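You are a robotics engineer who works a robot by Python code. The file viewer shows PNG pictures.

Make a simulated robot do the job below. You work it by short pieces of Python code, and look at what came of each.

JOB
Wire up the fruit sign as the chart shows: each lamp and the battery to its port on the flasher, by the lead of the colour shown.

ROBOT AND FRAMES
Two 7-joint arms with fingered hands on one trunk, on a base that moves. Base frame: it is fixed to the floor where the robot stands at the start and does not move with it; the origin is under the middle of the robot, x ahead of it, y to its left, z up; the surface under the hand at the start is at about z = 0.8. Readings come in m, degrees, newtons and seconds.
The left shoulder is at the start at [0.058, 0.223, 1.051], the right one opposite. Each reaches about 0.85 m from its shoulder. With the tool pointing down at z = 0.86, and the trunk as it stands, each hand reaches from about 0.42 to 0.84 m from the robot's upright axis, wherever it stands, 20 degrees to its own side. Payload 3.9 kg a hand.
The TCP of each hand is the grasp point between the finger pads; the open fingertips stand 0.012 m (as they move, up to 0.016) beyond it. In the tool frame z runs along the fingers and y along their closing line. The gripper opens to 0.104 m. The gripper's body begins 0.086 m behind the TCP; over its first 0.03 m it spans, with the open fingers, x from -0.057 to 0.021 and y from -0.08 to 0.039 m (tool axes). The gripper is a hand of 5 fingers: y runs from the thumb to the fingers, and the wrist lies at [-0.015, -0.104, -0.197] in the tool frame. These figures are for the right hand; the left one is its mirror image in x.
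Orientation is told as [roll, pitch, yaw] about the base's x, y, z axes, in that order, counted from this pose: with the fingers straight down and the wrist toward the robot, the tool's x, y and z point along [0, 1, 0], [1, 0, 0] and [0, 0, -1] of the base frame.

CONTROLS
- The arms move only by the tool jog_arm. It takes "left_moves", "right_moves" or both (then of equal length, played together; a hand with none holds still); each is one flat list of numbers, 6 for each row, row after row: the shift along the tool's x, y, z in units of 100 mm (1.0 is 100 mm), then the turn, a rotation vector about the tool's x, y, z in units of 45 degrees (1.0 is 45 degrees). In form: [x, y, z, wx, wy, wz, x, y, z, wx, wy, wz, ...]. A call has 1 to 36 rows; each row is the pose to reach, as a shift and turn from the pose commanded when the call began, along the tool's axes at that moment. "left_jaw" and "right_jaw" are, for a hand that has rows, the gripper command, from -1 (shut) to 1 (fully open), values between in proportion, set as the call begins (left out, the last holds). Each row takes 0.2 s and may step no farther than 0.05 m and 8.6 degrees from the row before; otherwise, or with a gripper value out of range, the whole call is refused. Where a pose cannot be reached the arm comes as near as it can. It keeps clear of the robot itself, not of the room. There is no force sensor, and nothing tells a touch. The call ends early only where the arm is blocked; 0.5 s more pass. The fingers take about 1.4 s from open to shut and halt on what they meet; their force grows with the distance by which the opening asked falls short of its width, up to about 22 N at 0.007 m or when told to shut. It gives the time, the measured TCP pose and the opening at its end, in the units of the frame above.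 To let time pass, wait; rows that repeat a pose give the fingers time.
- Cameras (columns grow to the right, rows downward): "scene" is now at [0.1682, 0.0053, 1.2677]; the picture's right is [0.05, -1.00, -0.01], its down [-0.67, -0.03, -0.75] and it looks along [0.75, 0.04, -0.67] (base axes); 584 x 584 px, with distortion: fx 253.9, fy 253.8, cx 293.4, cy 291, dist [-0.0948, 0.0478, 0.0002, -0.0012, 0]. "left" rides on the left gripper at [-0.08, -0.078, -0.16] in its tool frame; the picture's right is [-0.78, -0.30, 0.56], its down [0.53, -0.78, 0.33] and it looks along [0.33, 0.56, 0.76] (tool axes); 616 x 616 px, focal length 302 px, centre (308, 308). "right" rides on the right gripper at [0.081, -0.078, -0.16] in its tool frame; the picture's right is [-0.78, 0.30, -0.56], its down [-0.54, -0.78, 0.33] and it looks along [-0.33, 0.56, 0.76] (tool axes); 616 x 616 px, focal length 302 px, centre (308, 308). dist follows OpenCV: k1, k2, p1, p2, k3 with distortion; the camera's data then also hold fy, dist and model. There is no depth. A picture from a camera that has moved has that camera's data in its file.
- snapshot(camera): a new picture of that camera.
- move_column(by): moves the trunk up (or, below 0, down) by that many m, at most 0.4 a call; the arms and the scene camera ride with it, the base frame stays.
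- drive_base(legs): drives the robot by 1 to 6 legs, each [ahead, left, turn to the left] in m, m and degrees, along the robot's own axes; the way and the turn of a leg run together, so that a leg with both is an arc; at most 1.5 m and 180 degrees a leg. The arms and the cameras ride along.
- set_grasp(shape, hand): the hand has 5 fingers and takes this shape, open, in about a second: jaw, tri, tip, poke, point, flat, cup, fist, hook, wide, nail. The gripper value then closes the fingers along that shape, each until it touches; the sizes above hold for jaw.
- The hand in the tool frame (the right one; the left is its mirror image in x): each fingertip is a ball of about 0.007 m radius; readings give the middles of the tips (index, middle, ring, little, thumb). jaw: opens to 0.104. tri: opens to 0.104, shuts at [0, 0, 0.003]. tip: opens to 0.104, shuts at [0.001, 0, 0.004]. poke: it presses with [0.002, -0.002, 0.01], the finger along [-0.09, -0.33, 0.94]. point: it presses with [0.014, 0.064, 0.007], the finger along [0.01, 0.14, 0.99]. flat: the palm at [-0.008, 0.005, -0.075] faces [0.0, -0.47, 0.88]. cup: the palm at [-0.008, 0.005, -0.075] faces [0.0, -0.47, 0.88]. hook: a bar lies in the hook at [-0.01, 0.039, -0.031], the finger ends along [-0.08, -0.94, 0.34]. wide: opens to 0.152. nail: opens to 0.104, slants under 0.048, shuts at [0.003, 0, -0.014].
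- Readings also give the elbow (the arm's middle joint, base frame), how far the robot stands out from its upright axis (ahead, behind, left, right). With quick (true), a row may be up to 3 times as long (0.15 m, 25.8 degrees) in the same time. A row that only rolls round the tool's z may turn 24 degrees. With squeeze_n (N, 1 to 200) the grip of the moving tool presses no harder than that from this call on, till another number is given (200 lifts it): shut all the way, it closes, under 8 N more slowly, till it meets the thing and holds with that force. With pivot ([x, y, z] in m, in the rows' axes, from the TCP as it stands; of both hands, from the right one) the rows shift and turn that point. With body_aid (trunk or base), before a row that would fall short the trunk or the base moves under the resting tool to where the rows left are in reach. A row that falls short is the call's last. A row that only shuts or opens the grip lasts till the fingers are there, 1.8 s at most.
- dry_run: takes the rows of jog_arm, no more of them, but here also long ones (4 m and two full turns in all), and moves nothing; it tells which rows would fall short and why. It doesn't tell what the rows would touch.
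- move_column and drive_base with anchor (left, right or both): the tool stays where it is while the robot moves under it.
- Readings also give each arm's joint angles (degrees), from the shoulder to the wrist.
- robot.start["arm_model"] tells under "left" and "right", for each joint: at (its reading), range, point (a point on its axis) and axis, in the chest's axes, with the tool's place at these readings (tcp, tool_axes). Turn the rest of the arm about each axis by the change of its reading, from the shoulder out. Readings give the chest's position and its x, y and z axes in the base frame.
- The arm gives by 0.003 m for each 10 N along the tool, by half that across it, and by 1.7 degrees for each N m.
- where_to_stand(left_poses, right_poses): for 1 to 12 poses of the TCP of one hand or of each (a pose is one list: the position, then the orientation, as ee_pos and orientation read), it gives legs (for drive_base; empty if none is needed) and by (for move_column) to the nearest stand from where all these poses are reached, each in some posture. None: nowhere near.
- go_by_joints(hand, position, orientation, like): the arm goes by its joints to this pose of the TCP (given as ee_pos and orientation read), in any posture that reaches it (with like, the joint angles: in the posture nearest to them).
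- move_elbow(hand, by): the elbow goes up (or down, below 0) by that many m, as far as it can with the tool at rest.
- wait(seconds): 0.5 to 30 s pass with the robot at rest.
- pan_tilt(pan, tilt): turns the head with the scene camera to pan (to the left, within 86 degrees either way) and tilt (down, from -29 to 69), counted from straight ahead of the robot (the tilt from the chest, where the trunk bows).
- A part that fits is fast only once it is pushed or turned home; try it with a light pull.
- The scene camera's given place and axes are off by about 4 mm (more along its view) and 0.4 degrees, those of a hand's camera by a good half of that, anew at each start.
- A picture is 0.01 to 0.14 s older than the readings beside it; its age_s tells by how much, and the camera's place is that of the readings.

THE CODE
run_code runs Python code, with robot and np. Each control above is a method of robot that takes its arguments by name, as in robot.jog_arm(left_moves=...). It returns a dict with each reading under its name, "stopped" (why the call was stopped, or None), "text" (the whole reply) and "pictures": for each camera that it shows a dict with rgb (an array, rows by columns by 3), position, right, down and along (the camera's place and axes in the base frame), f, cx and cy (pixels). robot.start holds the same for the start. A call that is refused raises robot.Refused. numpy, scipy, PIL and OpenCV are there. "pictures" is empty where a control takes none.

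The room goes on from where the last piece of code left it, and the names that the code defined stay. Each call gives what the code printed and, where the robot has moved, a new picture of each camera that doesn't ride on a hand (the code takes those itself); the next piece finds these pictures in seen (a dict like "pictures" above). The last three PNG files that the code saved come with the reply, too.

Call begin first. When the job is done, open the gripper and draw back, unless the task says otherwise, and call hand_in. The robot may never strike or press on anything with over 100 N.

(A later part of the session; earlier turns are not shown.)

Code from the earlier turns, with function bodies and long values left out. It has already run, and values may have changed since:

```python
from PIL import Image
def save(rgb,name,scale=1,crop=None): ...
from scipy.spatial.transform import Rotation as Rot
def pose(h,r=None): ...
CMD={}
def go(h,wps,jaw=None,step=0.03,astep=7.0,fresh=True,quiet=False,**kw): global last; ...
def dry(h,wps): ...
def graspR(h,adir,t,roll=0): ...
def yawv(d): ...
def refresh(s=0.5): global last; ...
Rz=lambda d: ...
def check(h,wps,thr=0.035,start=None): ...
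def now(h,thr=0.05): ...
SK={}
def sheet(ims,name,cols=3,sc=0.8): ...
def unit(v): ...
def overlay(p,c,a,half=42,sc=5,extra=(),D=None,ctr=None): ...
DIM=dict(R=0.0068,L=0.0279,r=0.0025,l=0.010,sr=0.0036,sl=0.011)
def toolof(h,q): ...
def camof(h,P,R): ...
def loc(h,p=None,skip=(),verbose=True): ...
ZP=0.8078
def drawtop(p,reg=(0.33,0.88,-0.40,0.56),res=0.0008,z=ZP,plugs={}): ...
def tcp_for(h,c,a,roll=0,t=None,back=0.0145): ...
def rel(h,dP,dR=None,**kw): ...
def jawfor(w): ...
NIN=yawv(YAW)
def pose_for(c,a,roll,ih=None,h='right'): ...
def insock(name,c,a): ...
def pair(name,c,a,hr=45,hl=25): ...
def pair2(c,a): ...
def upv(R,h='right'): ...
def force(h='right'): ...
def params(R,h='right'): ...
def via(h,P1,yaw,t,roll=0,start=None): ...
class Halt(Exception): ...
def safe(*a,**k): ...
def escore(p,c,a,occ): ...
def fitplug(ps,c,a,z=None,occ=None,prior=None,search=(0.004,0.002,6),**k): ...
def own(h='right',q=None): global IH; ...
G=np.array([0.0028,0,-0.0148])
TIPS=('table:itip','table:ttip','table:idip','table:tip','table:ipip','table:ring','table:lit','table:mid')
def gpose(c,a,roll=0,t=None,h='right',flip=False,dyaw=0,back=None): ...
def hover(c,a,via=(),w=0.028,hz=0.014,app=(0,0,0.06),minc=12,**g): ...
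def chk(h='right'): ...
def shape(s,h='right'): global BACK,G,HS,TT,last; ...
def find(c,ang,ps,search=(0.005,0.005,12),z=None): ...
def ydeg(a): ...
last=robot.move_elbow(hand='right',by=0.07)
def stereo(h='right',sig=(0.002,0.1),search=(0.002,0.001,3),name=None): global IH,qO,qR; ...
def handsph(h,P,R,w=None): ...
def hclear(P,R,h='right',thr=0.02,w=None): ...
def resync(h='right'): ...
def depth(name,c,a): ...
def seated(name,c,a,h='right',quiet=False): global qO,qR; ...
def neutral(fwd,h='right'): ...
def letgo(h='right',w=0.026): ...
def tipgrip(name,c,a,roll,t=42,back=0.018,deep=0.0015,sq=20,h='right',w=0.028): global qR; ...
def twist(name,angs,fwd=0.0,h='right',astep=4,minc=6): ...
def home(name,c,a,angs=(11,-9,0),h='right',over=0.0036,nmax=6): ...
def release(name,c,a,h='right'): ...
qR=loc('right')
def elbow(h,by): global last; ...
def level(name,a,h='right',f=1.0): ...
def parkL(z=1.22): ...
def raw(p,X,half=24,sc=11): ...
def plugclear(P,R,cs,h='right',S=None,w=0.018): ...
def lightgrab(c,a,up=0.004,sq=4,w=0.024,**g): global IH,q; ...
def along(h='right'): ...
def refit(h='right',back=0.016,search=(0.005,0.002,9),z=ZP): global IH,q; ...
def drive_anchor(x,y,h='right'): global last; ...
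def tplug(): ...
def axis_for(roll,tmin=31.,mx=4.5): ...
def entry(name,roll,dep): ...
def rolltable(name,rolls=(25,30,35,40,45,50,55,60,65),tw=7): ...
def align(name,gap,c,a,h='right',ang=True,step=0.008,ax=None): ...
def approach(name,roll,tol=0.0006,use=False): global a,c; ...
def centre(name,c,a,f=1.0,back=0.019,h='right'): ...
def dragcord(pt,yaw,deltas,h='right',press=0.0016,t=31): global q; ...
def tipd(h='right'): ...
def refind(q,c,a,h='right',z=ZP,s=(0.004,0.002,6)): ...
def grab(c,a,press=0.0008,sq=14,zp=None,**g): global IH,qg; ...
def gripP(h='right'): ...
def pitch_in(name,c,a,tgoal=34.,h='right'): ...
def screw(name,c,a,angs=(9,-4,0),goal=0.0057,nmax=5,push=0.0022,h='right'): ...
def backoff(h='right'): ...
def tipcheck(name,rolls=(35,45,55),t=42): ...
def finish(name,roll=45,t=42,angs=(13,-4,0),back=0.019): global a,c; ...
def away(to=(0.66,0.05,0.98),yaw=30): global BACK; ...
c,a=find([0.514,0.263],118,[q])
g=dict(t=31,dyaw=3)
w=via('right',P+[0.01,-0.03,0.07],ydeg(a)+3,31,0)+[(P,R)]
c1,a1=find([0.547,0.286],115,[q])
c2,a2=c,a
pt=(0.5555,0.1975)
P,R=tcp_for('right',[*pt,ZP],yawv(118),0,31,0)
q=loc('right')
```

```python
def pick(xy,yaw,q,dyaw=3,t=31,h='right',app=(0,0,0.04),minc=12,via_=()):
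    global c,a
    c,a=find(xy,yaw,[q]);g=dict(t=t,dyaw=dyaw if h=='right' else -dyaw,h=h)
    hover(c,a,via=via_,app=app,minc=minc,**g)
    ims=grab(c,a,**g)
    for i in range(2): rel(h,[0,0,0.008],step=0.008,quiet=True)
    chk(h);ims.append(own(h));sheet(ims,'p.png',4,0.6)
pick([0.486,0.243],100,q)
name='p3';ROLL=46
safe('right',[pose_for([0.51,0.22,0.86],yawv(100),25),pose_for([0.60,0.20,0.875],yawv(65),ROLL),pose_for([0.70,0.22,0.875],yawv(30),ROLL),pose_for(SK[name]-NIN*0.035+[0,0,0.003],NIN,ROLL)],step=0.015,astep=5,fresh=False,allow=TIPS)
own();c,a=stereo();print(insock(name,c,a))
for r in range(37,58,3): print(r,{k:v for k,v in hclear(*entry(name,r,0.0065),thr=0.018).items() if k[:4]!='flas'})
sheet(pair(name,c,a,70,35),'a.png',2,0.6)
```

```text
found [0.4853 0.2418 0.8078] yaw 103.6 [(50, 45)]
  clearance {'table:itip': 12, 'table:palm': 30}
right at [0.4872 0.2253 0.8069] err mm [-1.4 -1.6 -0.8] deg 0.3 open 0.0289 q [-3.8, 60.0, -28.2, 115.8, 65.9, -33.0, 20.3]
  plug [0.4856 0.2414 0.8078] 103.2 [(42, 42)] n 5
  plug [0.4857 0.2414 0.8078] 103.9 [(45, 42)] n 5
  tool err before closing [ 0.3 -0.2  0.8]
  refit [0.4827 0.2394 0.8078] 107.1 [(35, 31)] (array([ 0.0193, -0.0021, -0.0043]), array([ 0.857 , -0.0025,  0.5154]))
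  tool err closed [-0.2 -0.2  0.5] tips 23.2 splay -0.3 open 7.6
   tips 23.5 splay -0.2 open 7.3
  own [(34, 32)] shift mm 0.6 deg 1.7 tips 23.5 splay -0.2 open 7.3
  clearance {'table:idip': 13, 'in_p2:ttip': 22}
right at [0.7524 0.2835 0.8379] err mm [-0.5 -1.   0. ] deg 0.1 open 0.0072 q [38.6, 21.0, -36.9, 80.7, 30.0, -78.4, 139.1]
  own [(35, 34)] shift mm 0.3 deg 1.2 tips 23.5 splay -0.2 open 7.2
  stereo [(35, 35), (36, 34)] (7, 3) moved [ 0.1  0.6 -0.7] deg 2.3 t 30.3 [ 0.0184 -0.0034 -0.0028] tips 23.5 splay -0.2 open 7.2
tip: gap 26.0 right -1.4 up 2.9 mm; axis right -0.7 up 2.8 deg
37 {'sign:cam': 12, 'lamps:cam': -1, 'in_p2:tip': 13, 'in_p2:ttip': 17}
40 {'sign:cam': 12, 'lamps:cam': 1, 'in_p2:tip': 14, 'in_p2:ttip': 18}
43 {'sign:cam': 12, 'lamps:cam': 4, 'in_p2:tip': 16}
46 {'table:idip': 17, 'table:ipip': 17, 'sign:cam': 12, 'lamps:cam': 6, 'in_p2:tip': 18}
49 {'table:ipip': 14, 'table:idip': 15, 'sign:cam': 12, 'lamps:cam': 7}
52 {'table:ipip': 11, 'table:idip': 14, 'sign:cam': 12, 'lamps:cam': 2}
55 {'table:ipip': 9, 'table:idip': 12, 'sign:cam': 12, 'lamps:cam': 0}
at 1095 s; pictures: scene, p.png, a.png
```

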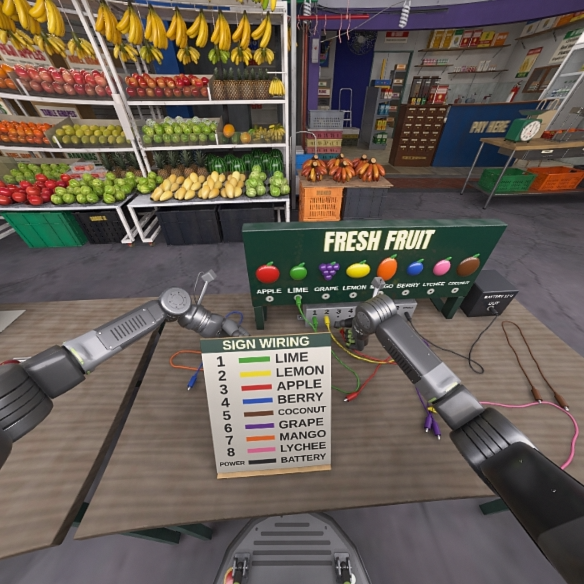

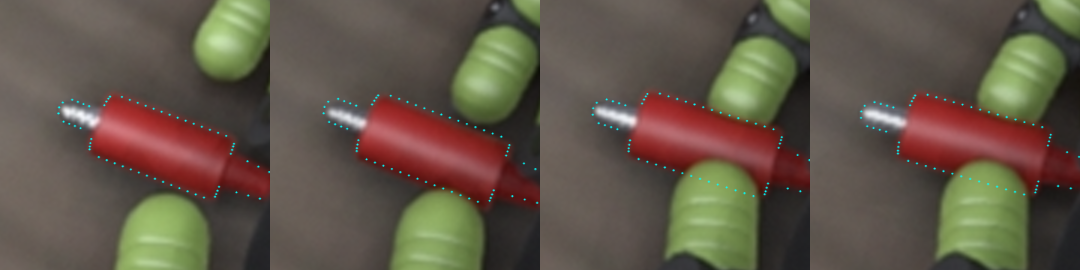

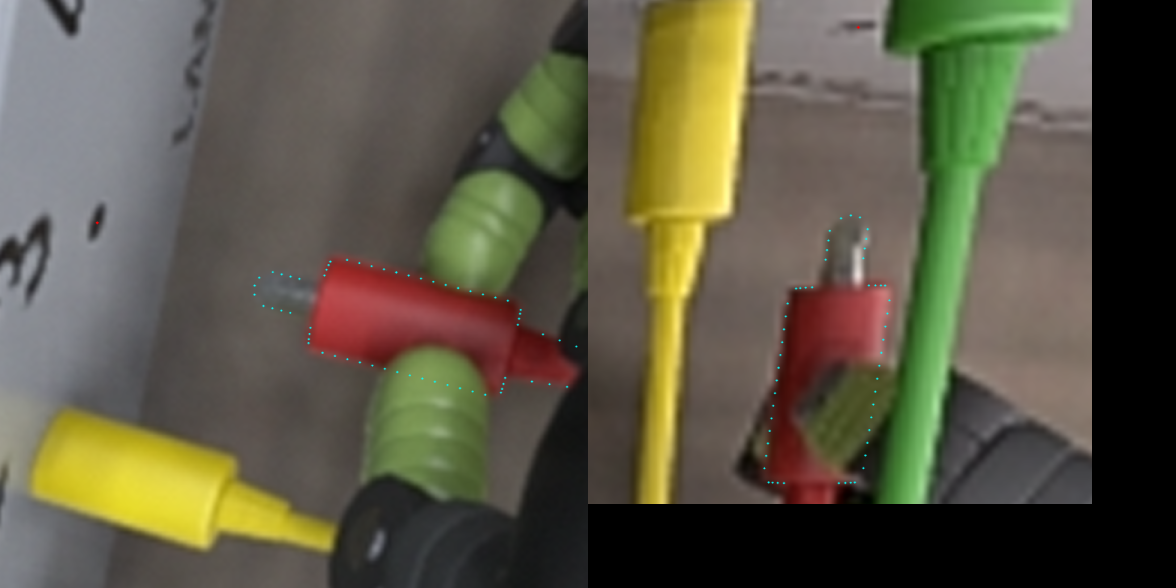

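```python
def camout(P,R,h='right'): return -(camof(h,P,R)['position']-SK['p1'])@NIN
def axis_for(roll,need=0.042,mx=4.5):
    P,R=pose_for(SK['p1']+NIN*(0.0025-DIM['l']),NIN,roll)
    d=np.clip((need-camout(P,R))/0.0031,0,mx);U=upv(R)
    return unit(NIN*np.cos(np.radians(d))+U*np.sin(np.radians(d)))
def pitch_in(name,c,a,need=0.041,h='right'):
    gp,P,R=gripP(h);U=upv(R);d=(c-a*0.02-SK[name])@U
    dt=np.clip((need-(camout(P,R)-(0.0065-depth(name,c,a))))/0.0031,0,5)
    if dt<0.5 and abs(d)<0.0007: return
    dR=Rot.from_rotvec(np.cross(NIN,U)*np.radians(dt)).as_matrix()
    P2=gp+dR@(P-gp)-U*np.clip(d,-.003,.003)
    print('   pitch_in: shift %.1f, +%.1f deg'%(-d*1e3,dt));rel(h,P2-P,dR,step=0.001,astep=1.5,quiet=True);refresh(.5)
def enter(name,roll,angs=(8,-5,0),use=False):
    global c,a
    ok=approach(name,roll,use=use);ims=pair(name,c,a,40,22)
    if not ok: sheet(ims,'a.png',2,0.8);raise Halt('not aligned')
    gap=-depth(name,c,a)
    resync();rel('right',NIN*(gap+0.003),step=0.002,quiet=True);refresh(.5)
    c,a=stereo(search=None,name=name);print(insock(name,c,a),force())
    if depth(name,c,a)<0.0013: sheet(ims+pair(name,c,a,40,22),'a.png',2,0.8);raise Halt('pin not in')
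    pitch_in(name,c,a);c,a=seated(name,c,a)
    c,a,ok=screw(name,c,a,angs=angs,push=0.0025);print(ok,hclear(*toolof('right',qR)))
    sheet(ims+pair(name,c,a,40,22),'a.png',2,0.7)
    if not ok: raise Halt('not far enough in')
P,R=pose('left');safe('left',[(P+[0,0.0,-0.015],R)],minc=25)
ROLL=47;enter(name,ROLL,angs=(6,-7,0))
```

```text
left at [0.6376 0.5145 0.8922] err mm [ 2.  -1.4 -1.4] deg 0.1 open 0.0136 q [57.9, 39.3, -71.4, 73.3, 113.5, -61.2, 53.4]
  stereo [(34, 33), (40, 37)] (7, 3) moved [ 0.  -0.2  0.4] deg 0.2 t 30.3 [ 0.0187 -0.0036 -0.0032] tips 23.5 splay -0.2 open 7.2
   tip: gap 7.5 right 0.8 up 0.9 mm; axis right 3.4 up 3.0 deg
  stereo [(34, 32), (40, 37)] (6, 2) moved [ 0.   0.2 -0.4] deg 0.2 t 30.2 [ 0.0185 -0.0035 -0.0028] tips 23.5 splay -0.2 open 7.2
   tip: gap 3.7 right -0.3 up -0.9 mm; axis right 3.3 up 3.2 deg
  stereo [(35, 31), (40, 36)] (6, 2) moved [-0. -0. -0.] deg 0.2 t 30.3 [ 0.0185 -0.0034 -0.0028] tips 23.5 splay -0.2 open 7.2
   tip: gap 2.8 right -0.6 up -0.2 mm; axis right 3.4 up 3.0 deg
  stereo [(35, 35), (40, 38)] (6, 2) moved [0.  0.  0.1] deg 0.4 t 30.0 [ 0.0185 -0.0035 -0.0028] tips 23.5 splay -0.2 open 7.2
   tip: gap 1.9 right 0.2 up 0.8 mm; axis right 3.4 up 3.3 deg
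  stereo [(35, 33), (39, 35)] (6, 2) moved [-0.   0.1 -0.2] deg 0.6 t 30.6 [ 0.0184 -0.0034 -0.0027] tips 23.5 splay -0.2 open 7.2
   tip: gap 2.2 right 0.2 up -1.1 mm; axis right 3.1 up 2.8 deg
  stereo [(35, 34), (40, 38)] (6, 2) moved [-0.  -0.   0.1] deg 0.3 t 30.3 [ 0.0184 -0.0035 -0.0028] tips 23.5 splay -0.2 open 7.2
   tip: gap 3.5 right 0.1 up -0.0 mm; axis right 3.2 up 3.1 deg
  stereo [(36, 32), (40, 39)] (6, 2) moved [-0.6  0.   0. ] deg 0.2 t 30.5 [ 0.0179 -0.0035 -0.0031] tips 23.5 splay -0.2 open 6.8
tip: gap -2.3 right 0.2 up -0.0 mm; axis right 3.0 up 3.1 deg cmd-actual mm: fwd 0.1 up -0.1 side -0.1 | N fwd 0 up -0 side -1
   pitch_in: shift 2.2, +1.2 deg
   depth 2.7 axis r 0.1 u 1.0 [(35, 31), (40, 40)] grip back 18.8 above 1.4 tips 23.5 splay -0.2 open 6.6 cmd-actual mm: fwd -0.3 up 0.5 side -0.1 
   depth 4.4 axis r -1.4 u 0.3 [(35, 34), (37, 36)] grip back 19.3 above 1.4 tips 22.7 splay 1.1 open 6.2 cmd-actual mm: fwd 0.8 up -0.5 side -0.3 
   depth 5.4 axis r -1.3 u 1.8 [(35, 32), (40, 40)] grip back 18.7 above 1.4 tips 22.7 splay 1.1 open 6.3 cmd-actual mm: fwd 1.4 up 0.0 side -0.6 
   depth 6.3 axis r -0.3 u 0.8 [(34, 32), (40, 39)] grip back 18.5 above 1.5 tips 22.7 splay 1.1 open 6.3 cmd-actual mm: fwd 2.0 up 0.0 side -0.3 
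True {'table:ipip': 15, 'table:idip': 16, 'lamps:cam': 18, 'flasher:tip': 13, 'flasher:ttip': 14, 'in_p2:tip': 18, 'in_p2:ttip': 19}
at 1117 s; pictures: scene, a.png
```

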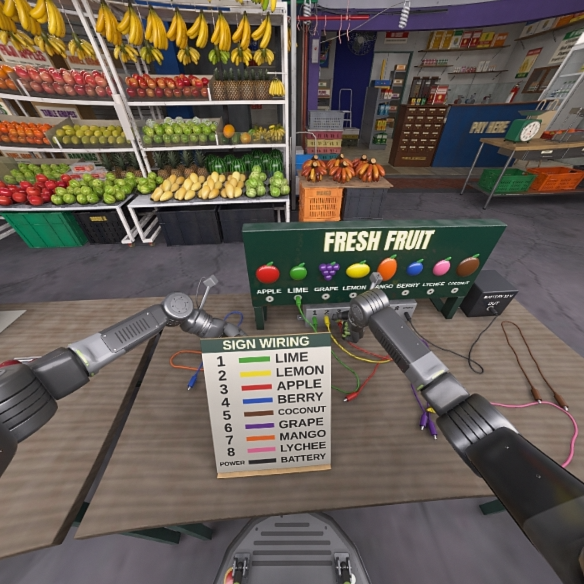

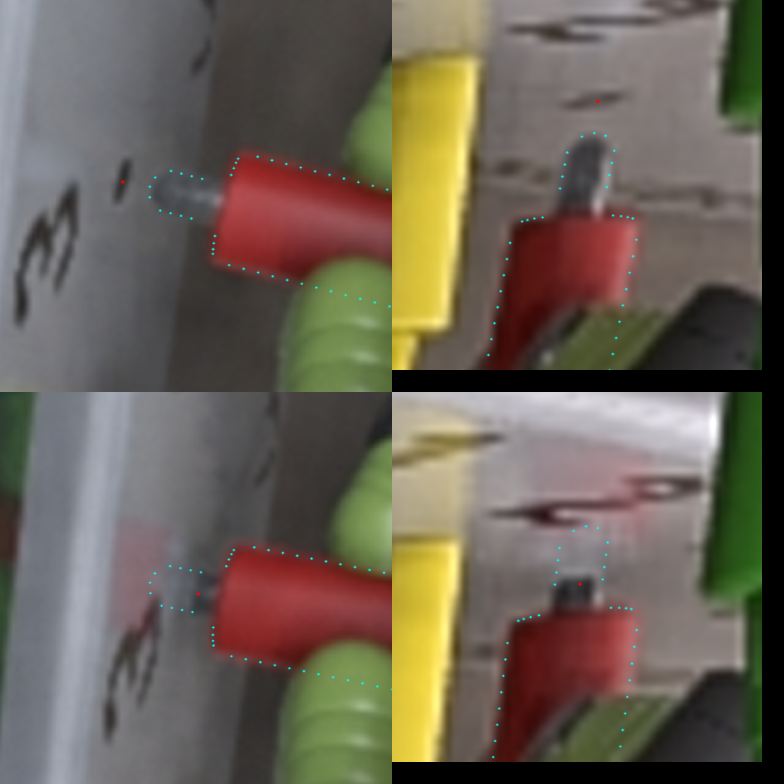

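```python
letgo();backoff();c,a=seated(name,c,a)
finish(name,45)
```

```text
depth 6.3 axis r -0.1 u 4.2 [(50, 49), (50, 46)] grip back 48.7 above 65.4 tips 42.3 splay 2.3 open 27.1 cmd-actual mm: fwd -0.0 up -0.2 side -0.3 
  at full depth {'flasher:itip': 11, 'flasher:ttip': 12, 'in_p2:ttip': 15} open {}
  clearance {'table:ipip': 30, 'sign:tip': 32, 'flasher:itip': 15, 'in_p2:ttip': 25}
   depth 6.3 axis r -0.1 u 4.3 [(32, 31), (50, 45)] grip back 17.5 above 16.2 tips 44.1 splay 1.3 open 30.5 cmd-actual mm: fwd -0.7 up -1.3 side -0.0 
  regrip err [-0.8  0.4 -0.6] [ 0.3  0.6 -0.5]
   depth 6.2 axis r -2.4 u 2.7 [(39, 37), (28, 25)] grip back 18.2 above -4.3 tips 22.9 splay 0.9 open 3.9 cmd-actual mm: fwd 0.2 up 0.2 side -0.4 
   depth 6.9 axis r -9.0 u 7.1 [(35, 24), (8, 3)] grip back 20.6 above -8.3 tips 10.5 splay 6.3 open 2.8 cmd-actual mm: fwd 3.1 up 4.6 side -0.2 
   depth 4.8 axis r -9.4 u -16.0 [(44, 40), (21, 21)] grip back 13.7 above -14.0 tips 8.7 splay 6.2 open 2.0 cmd-actual mm: fwd 4.0 up 4.4 side -0.2 
   depth 5.2 axis r -4.4 u -7.4 [(41, 41), (15, 14)] grip back 8.1 above -14.2 tips 7.9 splay 6.4 open 1.5 cmd-actual mm: fwd 3.2 up 3.6 side -0.9 
Traceback (most recent call last):
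  File "code167", line 2, in <module>
    finish(name,45)
    ~~~~~~^^^^^^^^^
  File "code160", line 5, in finish
    c,a=home(name,c,a,angs=angs)
        ~~~~^^^^^^^^^^^^^^^^^^^^
  File "code94", line 19, in home
    if last[h+'_opening']<0.002: raise Halt('grip slipped')
                                 ^^^^^^^^^^^^^^^^^^^^^^^^^^
Halt: grip slipped
at 1147 s; pictures: scene
```

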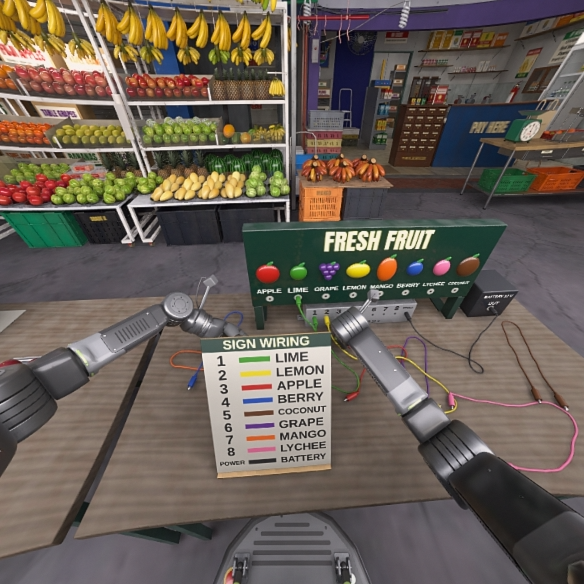

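```python
qR=loc('right',skip=(name,));qO=loc('left',skip=(name,))
print(force(),params(pose('right')[1]),now('right'),last['right_fingertips'])
sheet([raw(qR,SK[name]-NIN*0.015,70,4),raw(qO,SK[name]-NIN*0.02,50,6)],'a.png',2,1);save(qR['rgb'],'r.png',1.3)
```

```text
loc right 8 of 8 [-0.9 -0.3  0.3] [-0.13 -0.01 -0.05]
  loc left 2 of 2 [ 1.8  2.4 -1.6] [-0.01  0.04  0.05]
cmd-actual mm: fwd 3.2 up 3.6 side -0.9 | N fwd 20 up 25 side -6 [-8.3 48.5 47.2] {'table:ipip': 10, 'table:palm': 21, 'sign:tip': 35, 'flasher:ttip': 2, 'chart:fore': 50, 'in_p1:tip': 39, 'in_p2:ttip': 3, 'in_p2:palm': 39} [[0.0024, 0.0029, 0.003], [-0.0079, -0.0019, -0.0605], [-0.0247, -0.0044, -0.0656], [-0.0373, -0.0056, -0.0703], [-0.004, 0.0007, -0.0011]]
at 1147 s; pictures: a.png, r.png
```

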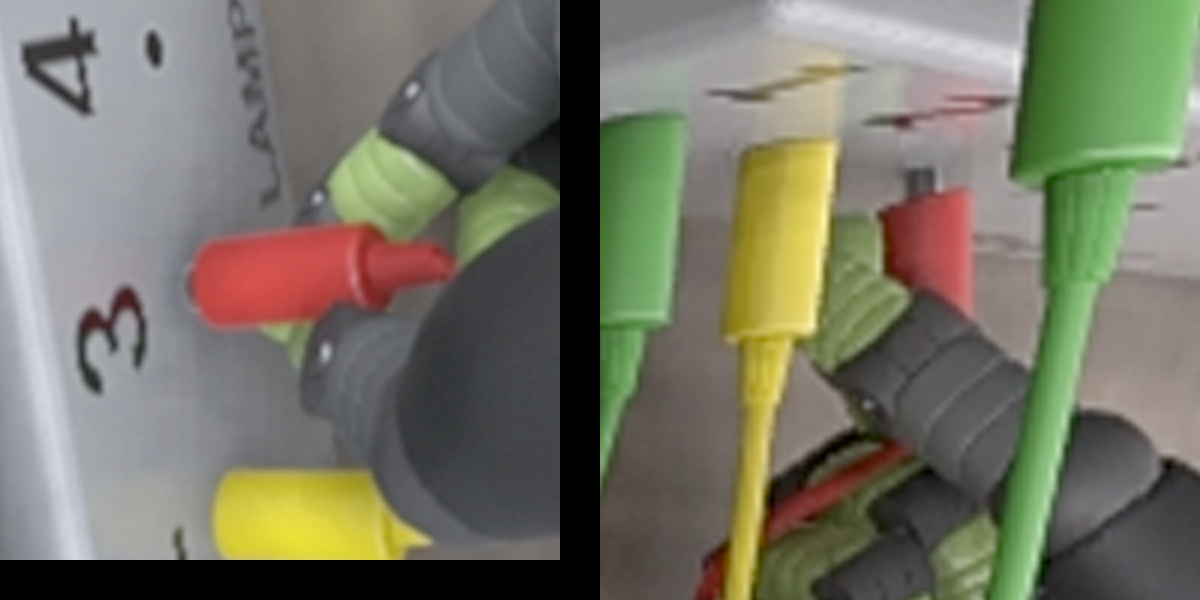

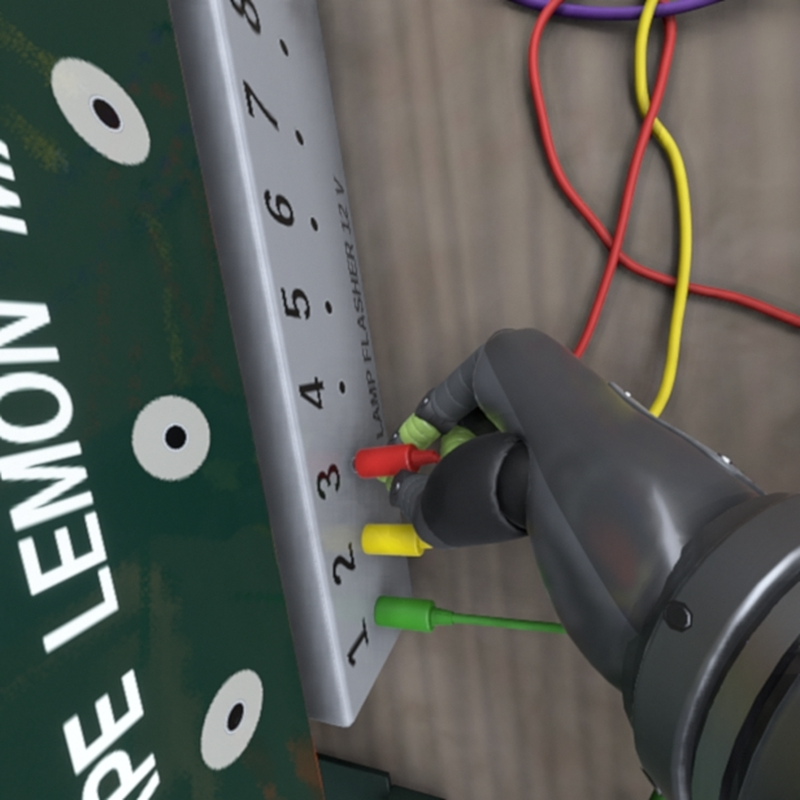

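```python
Pt,Rt=toolof('right',qR);U=upv(Rt)
rel('right',Pt-CMD['right'][0]-NIN*0.001,step=0.002,quiet=True)
rel('right',[0,0,0],jaw=jawfor(0.010),quiet=True)
rel('right',U*0.004-NIN*0.003,step=0.002,quiet=True)
rel('right',[0,0,0],jaw=jawfor(0.018),quiet=True)
rel('right',U*0.005-NIN*0.002,step=0.002,quiet=True)
rel('right',[0,0,0],jaw=jawfor(0.025),quiet=True)
rel('right',U*0.02-NIN*0.004,step=0.004,quiet=True);refresh(.5)
c,a=seated(name,SK[name]+NIN*(0.005-DIM['l']),NIN)
sheet([overlay(qR,c,a,60,5),overlay(qO,c,a,40,7)],'a.png',2,1)
c_,a_=seated('p2',SK['p2'],NIN)
```

```text
depth 4.9 axis r -2.2 u 4.4 [(38, 37), (50, 50)] grip back 14.9 above 18.1 tips 40.6 splay -0.4 open 26.1 cmd-actual mm: fwd -0.4 up -1.2 side 0.9 
   depth 11.0 axis r -3.9 u 2.8 [(0, 0), (50, 46)] grip back 24.2 above 38.4 tips 40.6 splay -0.4 open 26.1 cmd-actual mm: fwd -0.4 up -1.2 side 0.9
at 1157 s; pictures: scene, a.png
```

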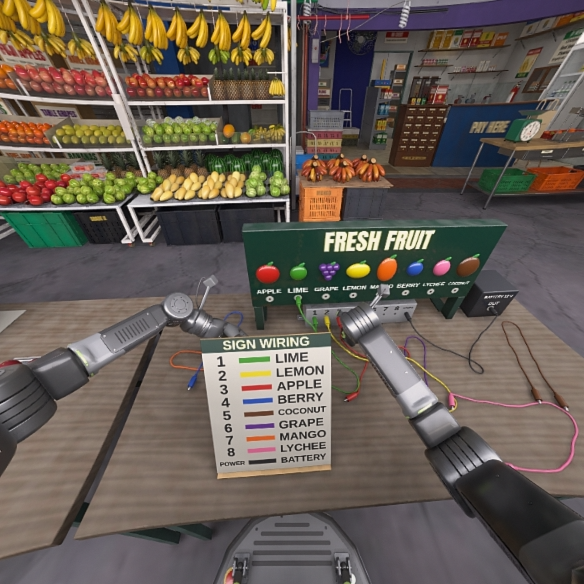

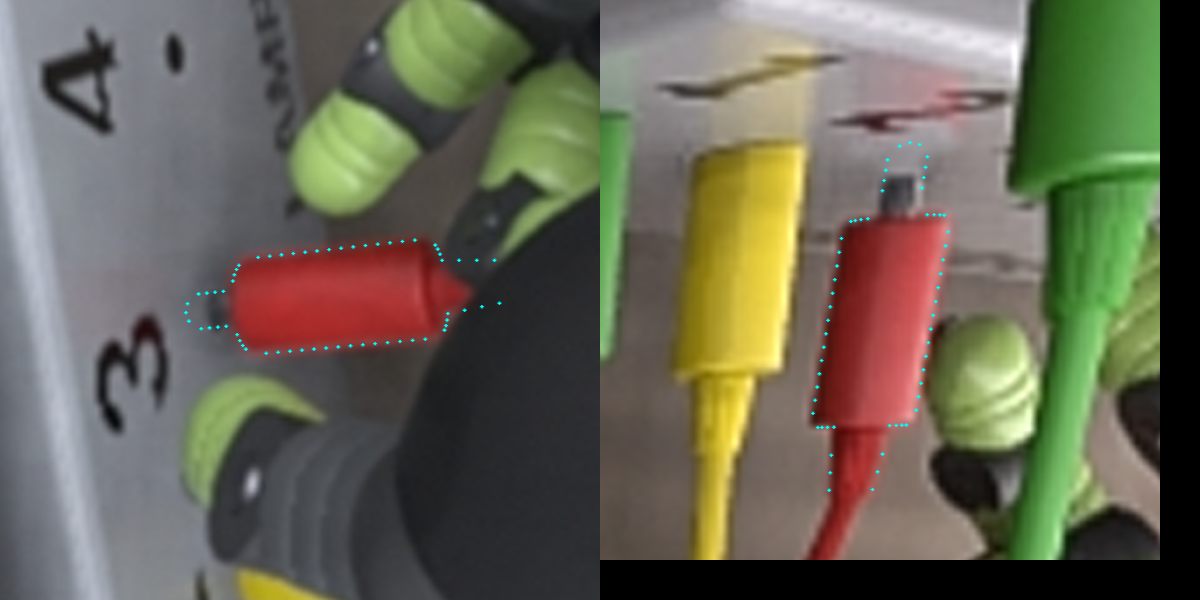

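```python
def above(c,a,h='right'):
    gp,P,R=gripP(h);dd=gp-c;return (dd-a*(dd@a))@upv(R)
def tipgrip(name,c,a,roll,t=42,back=0.018,deep=0.0005,sq=20,h='right',w=0.028):
    global qR
    R=graspR(h,NIN,t,roll);U=upv(R);tgt=lambda c,a:c-a*back-R@(G+[0,-0.0005,0])-U*deep
    P=tgt(c,a)
    safe(h,[(P+U*0.03-NIN*0.02,R),(P+U*0.016,R)],jaw=jawfor(w),step=0.012,allow=TIPS+('itip','ttip','idip','tip','ipip','mid','ring'),minc=5,quiet=True)
    c,a=seated(name,c,a,quiet=True);resync();P=tgt(c,a)
    go(h,[(P,R)],fresh=False,step=0.005,quiet=True)
    for tr in range(2):
        for k in range(3):
            qR=loc(h,skip=(name,),verbose=False);e=toolof(h,qR)[0]-P
            if k and abs(e@U)<0.0007 and np.linalg.norm(e)<0.0015: break
            rel(h,-e,jaw=jawfor(0.020),quiet=True)
        qR=loc(h,skip=(name,),verbose=False);e=toolof(h,qR)[0]-P;print('  regrip err',np.round(e*1e3,1),'U %.1f'%(e@U*1e3));resync()
        rel(h,[0,0,0],jaw=-1,squeeze_n=sq,quiet=True);refresh(0.5)
        c,a=seated(name,c,a);ab=above(c,a)
        if last[h+'_opening']>0.0075 and abs(ab)<0.0025: return c,a
        rel(h,[0,0,0],jaw=jawfor(0.024),quiet=True);refresh(.5);c,a=seated(name,c,a);P=tgt(c,a)-U*np.sign(ab)*0.0008
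    raise Halt('bad tip grip')
def level(name,a,h='right',f=1.0):
    P,R=toolof(h,qR);rv=Rot.align_vectors([NIN],[a])[0].as_rotvec();rv=rv*min(1,np.radians(4)/max(1e-6,np.linalg.norm(rv)))
    for ff in (f,f/2,f/4):
        dR=Rot.from_rotvec(rv*ff).as_matrix();o=SK[name]+NIN*0.002
        P2=o+dR@(P-o);rem=max(0,0.0105-depth(name,c,a))
        hc=hclear(P2+NIN*rem,dR@R,h)
        if all(v>=9 for k,v in hc.items() if k.endswith(':cam') or k.endswith('palm2')):
            rel(h,P2-P,dR,step=0.002,astep=2,quiet=True);return
    print('   (no levelling: camera near)',hc)
def home(name,c,a,angs=(11,-9,0),h='right',over=0.0036,nmax=6):
    hit=0
    for k in range(nmax):
        d=depth(name,c,a)
        if d<0.0095 and np.degrees(np.arccos(min(1,a@NIN)))>2.0: level(name,a,f=0.8);c,a=seated(name,c,a,quiet=True)
        cur=(CMD[h][0]-toolof(h,qR)[0])@NIN
        twist(name,list(angs),over+min(0.002,max(0,0.0104-d))-cur);refresh(.5)
        c,a=seated(name,c,a);d2=depth(name,c,a)
        if last[h+'_opening']<0.006 or abs(above(c,a))>0.0035 or np.degrees(np.arccos(min(1,a@NIN)))>7 or d2<d-0.0008:
            neutral(0.0005);globals().update(c=c,a=a);raise Halt('grip slipping')
        if d2>0.0099: hit+=1
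        if hit>=1 and d2-d<0.0005 or hit>=2: break
    return c,a
finish(name,45)
```

```text
clearance {'table:ipip': 31, 'sign:tip': 33, 'flasher:itip': 16, 'in_p2:ttip': 27}
  regrip err [-0.8 -0.1  0.4] U 0.4
   depth 4.8 axis r 2.0 u 6.2 [(33, 28), (37, 35)] grip back 20.4 above 2.7 tips 21.7 splay 0.9 open 11.8 cmd-actual mm: fwd 0.3 up -0.3 side -0.3 
   depth 4.7 axis r 2.3 u 5.9 [(47, 46), (39, 36)] grip back 19.7 above 1.5 tips 39.9 splay -0.9 open 25.9 cmd-actual mm: fwd 0.1 up -0.1 side -0.5 
  regrip err [ 0.8 -0.3  0.1] U 0.3
   depth 3.7 axis r 4.6 u -6.1 [(19, 9), (14, 10)] grip back 16.4 above -4.6 tips 17.2 splay 1.3 open 3.4 cmd-actual mm: fwd 0.2 up 0.1 side 0.1 
   depth 3.0 axis r 2.8 u 3.7 [(39, 34), (27, 19)] grip back 16.6 above 3.6 tips 38.7 splay 0.8 open 23.6 cmd-actual mm: fwd 0.3 up 0.4 side 0.2 
Traceback (most recent call last):
  File "code170", line 43, in <module>
    finish(name,45)
    ~~~~~~^^^^^^^^^
  File "code160", line 4, in finish
    c,a=tipgrip(name,c,a,roll,t=t,back=back);ims=pair2(c,a)
        ~~~~~~~^^^^^^^^^^^^^^^^^^^^^^^^^^^^^
  File "code170", line 20, in tipgrip
    raise Halt('bad tip grip')
Halt: bad tip grip
at 1168 s; pictures: scene
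```

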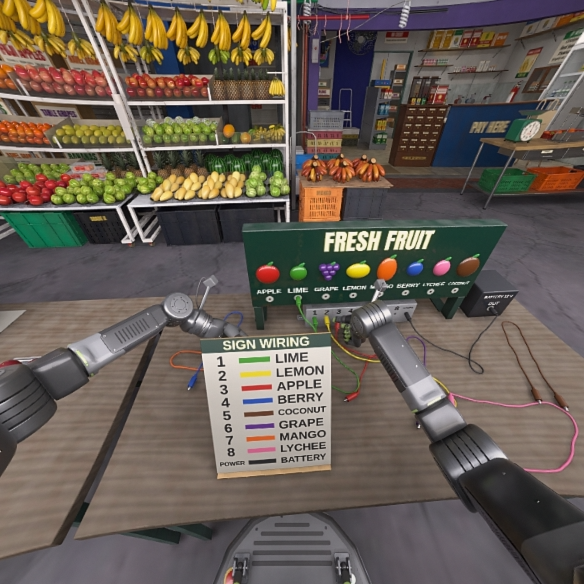

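```python
c,a=seated(name,SK[name]+NIN*(0.004-DIM['l']),NIN)
sheet([overlay(qR,c,a,50,6),overlay(qO,c,a,35,8),raw(qR,c-a*.008,50,6),raw(qO,c-a*.008,35,8)],'a.png',2,0.8)
```

```text
depth 2.1 axis r 6.6 u 14.4 [(41, 33), (23, 12)] grip back 15.8 above 3.6 tips 38.7 splay 0.8 open 23.6 cmd-actual mm: fwd 0.3 up 0.4 side 0.2
at 1168 s; pictures: a.png
```

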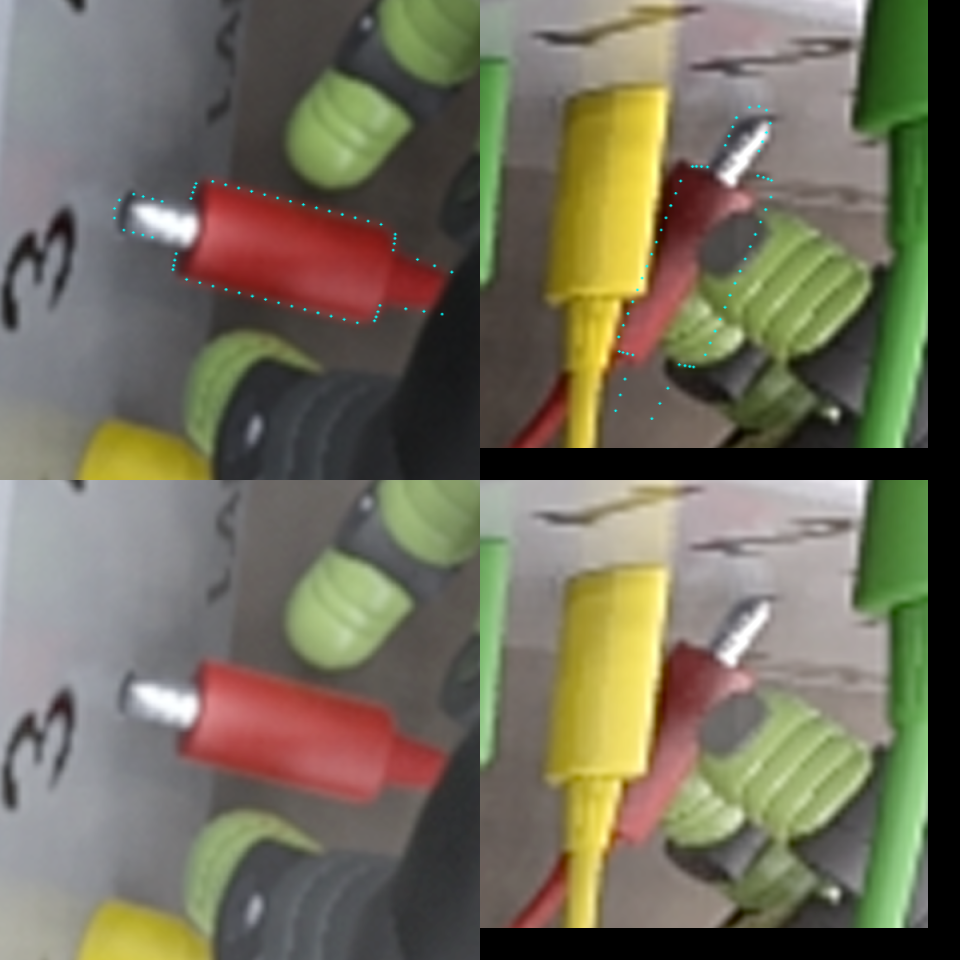

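```python
resync();rel('right',upv(CMD['right'][1])*0.016,step=0.005,quiet=True)
away((0.68,0.14,0.90),55)
q=loc('right');ql=loc('left')
Image.fromarray(drawtop(q,(0.55,0.85,0.02,0.40),res=0.0005,z=0.803)).save('t.png');save(ql['rgb'],'l.png',2.6,crop=(300,60,616,376))
```

```text
clearance {'flasher:itip': 22, 'in_p2:ttip': 34}
right at [0.6796 0.1391 0.901 ] err mm [-0.4 -0.9  1. ] deg 0.4 open 0.0236 q [24.2, 52.7, -32.5, 109.4, 26.8, -60.3, 87.4]
  loc right 11 of 11 [ 0.5 -0.1  0.3] [-0.13 -0.02 -0.06]
  loc left 2 of 3 [ 0.8  0.7 -0.6] [-0.02  0.02  0.05]
at 1177 s; pictures: scene, t.png, l.png
```

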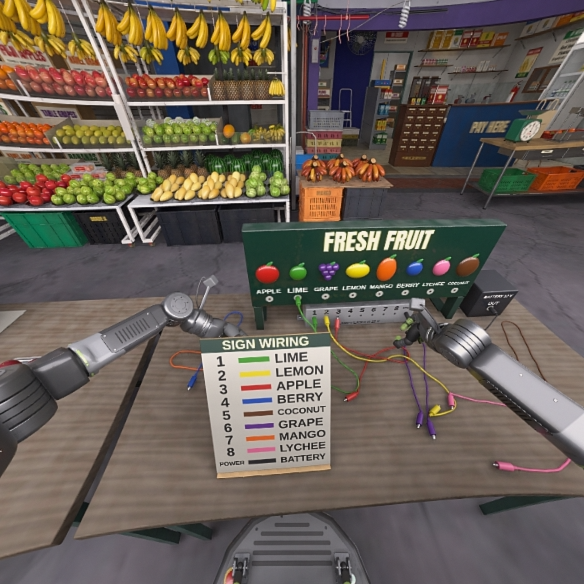

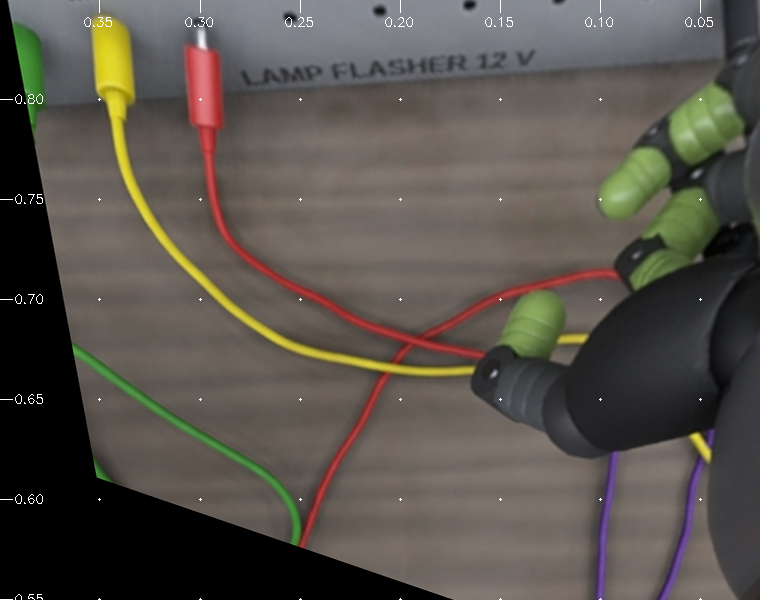

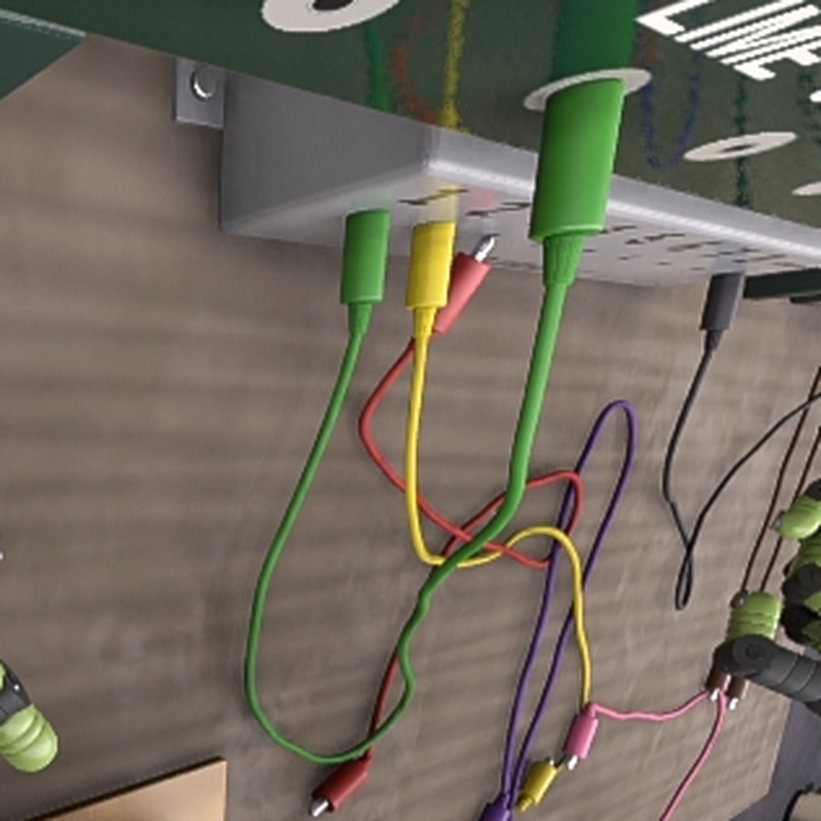

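```python
a0=unit(NIN*np.cos(np.radians(25))+[0,0,np.sin(np.radians(25))]);best=[]
for up in range(15,42,3):
  for yw in range(-12,13,4):
    a2=Rz(yw)@unit(NIN*np.cos(np.radians(up))+[0,0,np.sin(np.radians(up))])
    for dp in (0,0.001,0.002,0.003):
        c2=SK[name]+a2*(dp-DIM['l']);best.append((escore(q,c2,a2,None)+escore(ql,c2,a2,None),c2,a2))
_,c,a=max(best,key=lambda x:x[0])
c,a,D,info=fitplug([q,ql],c,a,search=None,srs=(2,1.5,1.5,1.2));print(info,insock(name,c,a))
sheet([overlay(q,c,a,45,6),overlay(ql,c,a,27,10)],'a.png',2,0.9)
for roll in (25,32,40):
  for t in (15,22,31):
    R=graspR('right',a,t,roll);P=c-a*0.019-R@G
    print(roll,t,np.round(params(R)),hclear(P,R,w=0.019),'out %.0f'%(camout(P,R)*1e3))
```

```text
[(50, 49), (45, 33)] tip: gap -1.1 right -0.1 up 0.1 mm; axis right 11.1 up 26.5 deg
25 15 [ 4. 45. 22.] {'table:lit': 8, 'table:ring': 9, 'flasher:itip': 16, 'flasher:ttip': 17, 'in_p1:tip': 13, 'in_p2:tip': -8, 'in_p2:ttip': 1} out 72
25 22 [ 4. 52. 22.] {'table:lit': 2, 'table:ring': 5, 'flasher:itip': 16, 'flasher:ttip': 17, 'strut:wrist': 17, 'in_p1:tip': 13, 'in_p2:tip': -9, 'in_p2:ttip': 1} out 91
25 31 [ 4. 61. 22.] {'table:lit': -6, 'table:ring': 0, 'flasher:itip': 16, 'flasher:ttip': 17, 'strut:wrist': 1, 'in_p1:tip': 12, 'in_p2:tip': -8, 'in_p2:ttip': 0} out 114
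32 15 [ 8. 47. 28.] {'table:lit': 6, 'table:ring': 7, 'flasher:itip': 14, 'flasher:idip': 17, 'in_p1:tip': 17, 'in_p2:tip': -5, 'in_p2:ttip': 1} out 77
32 22 [ 8. 54. 28.] {'table:lit': 0, 'table:ring': 3, 'flasher:itip': 14, 'flasher:idip': 18, 'in_p1:tip': 16, 'in_p2:tip': -6, 'in_p2:ttip': 1} out 96
32 31 [ 8. 63. 28.] {'table:lit': -7, 'table:ring': -1, 'flasher:itip': 14, 'flasher:ttip': 18, 'strut:wrist': 14, 'in_p1:tip': 16, 'in_p2:tip': -7, 'in_p2:ttip': 1} out 118
40 15 [13. 49. 35.] {'table:lit': 4, 'table:idip': 4, 'flasher:itip': 13, 'flasher:idip': 15, 'in_p2:tip': -1, 'in_p2:ttip': 3} out 80
40 22 [13. 56. 35.] {'table:lit': -2, 'table:ring': 1, 'flasher:itip': 13, 'flasher:idip': 15, 'in_p2:tip': -2, 'in_p2:ttip': 3} out 99
40 31 [13. 65. 35.] {'table:lit': -8, 'table:palm': -4, 'flasher:itip': 13, 'flasher:idip': 16, 'in_p2:tip': -3, 'in_p2:ttip': 3} out 122
at 1177 s; pictures: a.png
```

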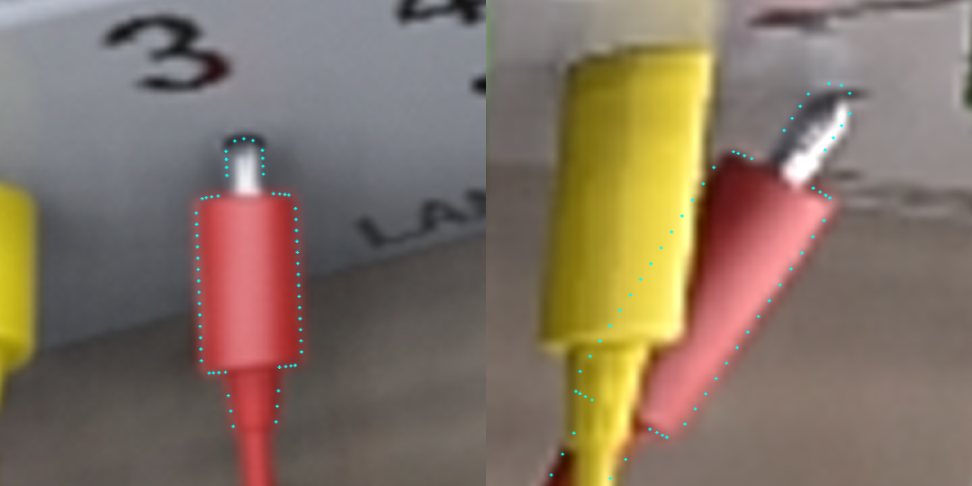

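```python
shape('tip');rel('right',[0,0,0],jaw=jawfor(0.024),quiet=True)
for roll in (30,40,50):
  for t in (10,16,22):
    R=graspR('right',a,t,roll);P=c-a*0.015-R@G;Uu=unit(-R[:,2]-a*(-R[:,2]@a))
    print(roll,t,np.round(params(R)),hclear(P-Uu*0.0015,R,w=0.018),check('right',[(P+Uu*0.03,R),(P,R)],0.03)[0].get('chart:wrist'))
```

```text
30 10 [ 6. 41. 26.] {'table:itip': 16, 'flasher:itip': 11, 'flasher:ttip': 13, 'in_p2:tip': -1, 'in_p2:ttip': 2} None
30 16 [ 6. 47. 26.] {'table:itip': 16, 'table:lit': 19, 'flasher:itip': 11, 'flasher:ttip': 13, 'in_p2:tip': -2, 'in_p2:ttip': 2} 28
30 22 [ 6. 53. 26.] {'table:lit': 13, 'table:itip': 16, 'flasher:itip': 11, 'flasher:ttip': 13, 'in_p2:tip': -3, 'in_p2:ttip': 2} 22
40 10 [13. 44. 35.] {'table:itip': 14, 'table:idip': 17, 'flasher:itip': 10, 'flasher:ttip': 15, 'in_p2:ttip': 4, 'in_p2:tip': 5} None
40 16 [13. 50. 35.] {'table:itip': 14, 'table:lit': 15, 'flasher:itip': 10, 'flasher:ttip': 15, 'in_p2:tip': 4, 'in_p2:ttip': 4} None
40 22 [13. 56. 35.] {'table:lit': 9, 'table:ring': 12, 'flasher:itip': 10, 'flasher:ttip': 15, 'in_p2:tip': 2, 'in_p2:ttip': 4} None
50 10 [20. 49. 43.] {'table:ipip': 11, 'table:itip': 12, 'flasher:itip': 8, 'flasher:idip': 13, 'in_p2:ttip': 6, 'in_p2:tip': 10} None
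50 16 [20. 55. 43.] {'table:ipip': 9, 'table:lit': 10, 'flasher:itip': 8, 'flasher:idip': 15, 'in_p2:ttip': 5, 'in_p2:tip': 9} None
50 22 [20. 61. 43.] {'table:lit': 5, 'table:ipip': 7, 'flasher:itip': 8, 'flasher:idip': 16, 'in_p2:ttip': 5, 'in_p2:tip': 8} None
at 1181 s; pictures: scene
```

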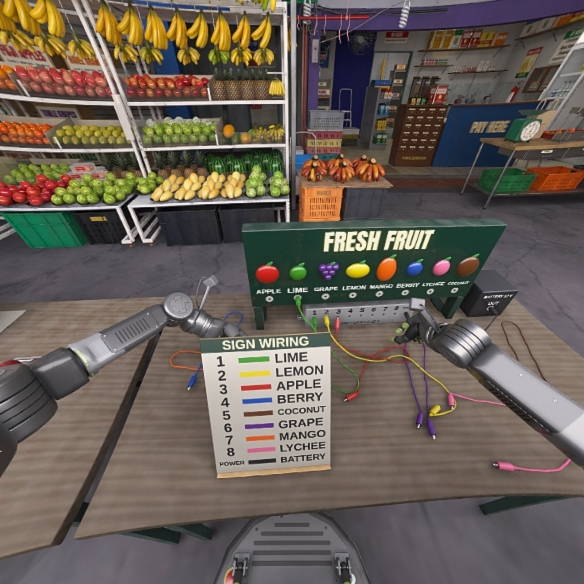

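```python
R=graspR('right',a,10,45);Uu=unit(-R[:,2]-a*(-R[:,2]@a));P=c-a*0.017-R@(G+[0,-0.0005,0])-Uu*0.0015
safe('right',[(P+Uu*0.05-NIN*0.02,R),(P+Uu*0.016,R)],step=0.015,allow=TIPS,minc=5)
qR=loc('right',skip=(name,),verbose=False);resync()
go('right',[(P,R)],fresh=False,step=0.004,quiet=True)
for k in range(3):
    qR=loc('right',skip=(name,),verbose=False);e=toolof('right',qR)[0]-P;print(np.round(e*1e3,1),'U %.1f'%(e@Uu*1e3))
    if k and abs(e@Uu)<0.0007 and np.linalg.norm(e)<0.0013: break
    rel('right',-e,jaw=jawfor(0.020),quiet=True)
qO=loc('left',skip=(name,),verbose=False);ims=pair2(c,a)
rel('right',[0,0,0],jaw=-1,squeeze_n=7,quiet=True);refresh(1.0)
qR=loc('right',skip=(name,),verbose=False);Pt,Rt=toolof('right',qR);IH=(Rt.T@(c-Pt),Rt.T@a)
c,a=stereo(name=name);print(insock(name,c,a),'above %.1f'%((gripP()[0]-c)@Uu*1e3))
sheet(ims+pair2(c,a),'a.png',2,0.8)
```

```text
clearance {'table:itip': 20, 'table:palm': 33, 'flasher:itip': 18, 'in_p2:ttip': 13}
right at [0.7719 0.2727 0.8429] err mm [ 0.5  0.6 -1.1] deg 0.2 open 0.0257 q [30.8, 16.0, -26.8, 82.8, 14.2, -69.2, 128.3]
[ 0.3 -0.1 -0.5] U -0.4
[-0.1  0.3 -0.4] U -0.4
  stereo [(29, 23), (24, 17)] (7, 2) moved [-0.8 -0.6  0.5] deg 2.4 t 9.4 [ 0.0177 -0.0006  0.0034] tips 23.9 splay 0.9 open 12.8
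tip: gap -0.1 right 0.2 up 0.9 mm; axis right 9.6 up 28.3 deg above -2.3
at 1188 s; pictures: scene, a.png
```

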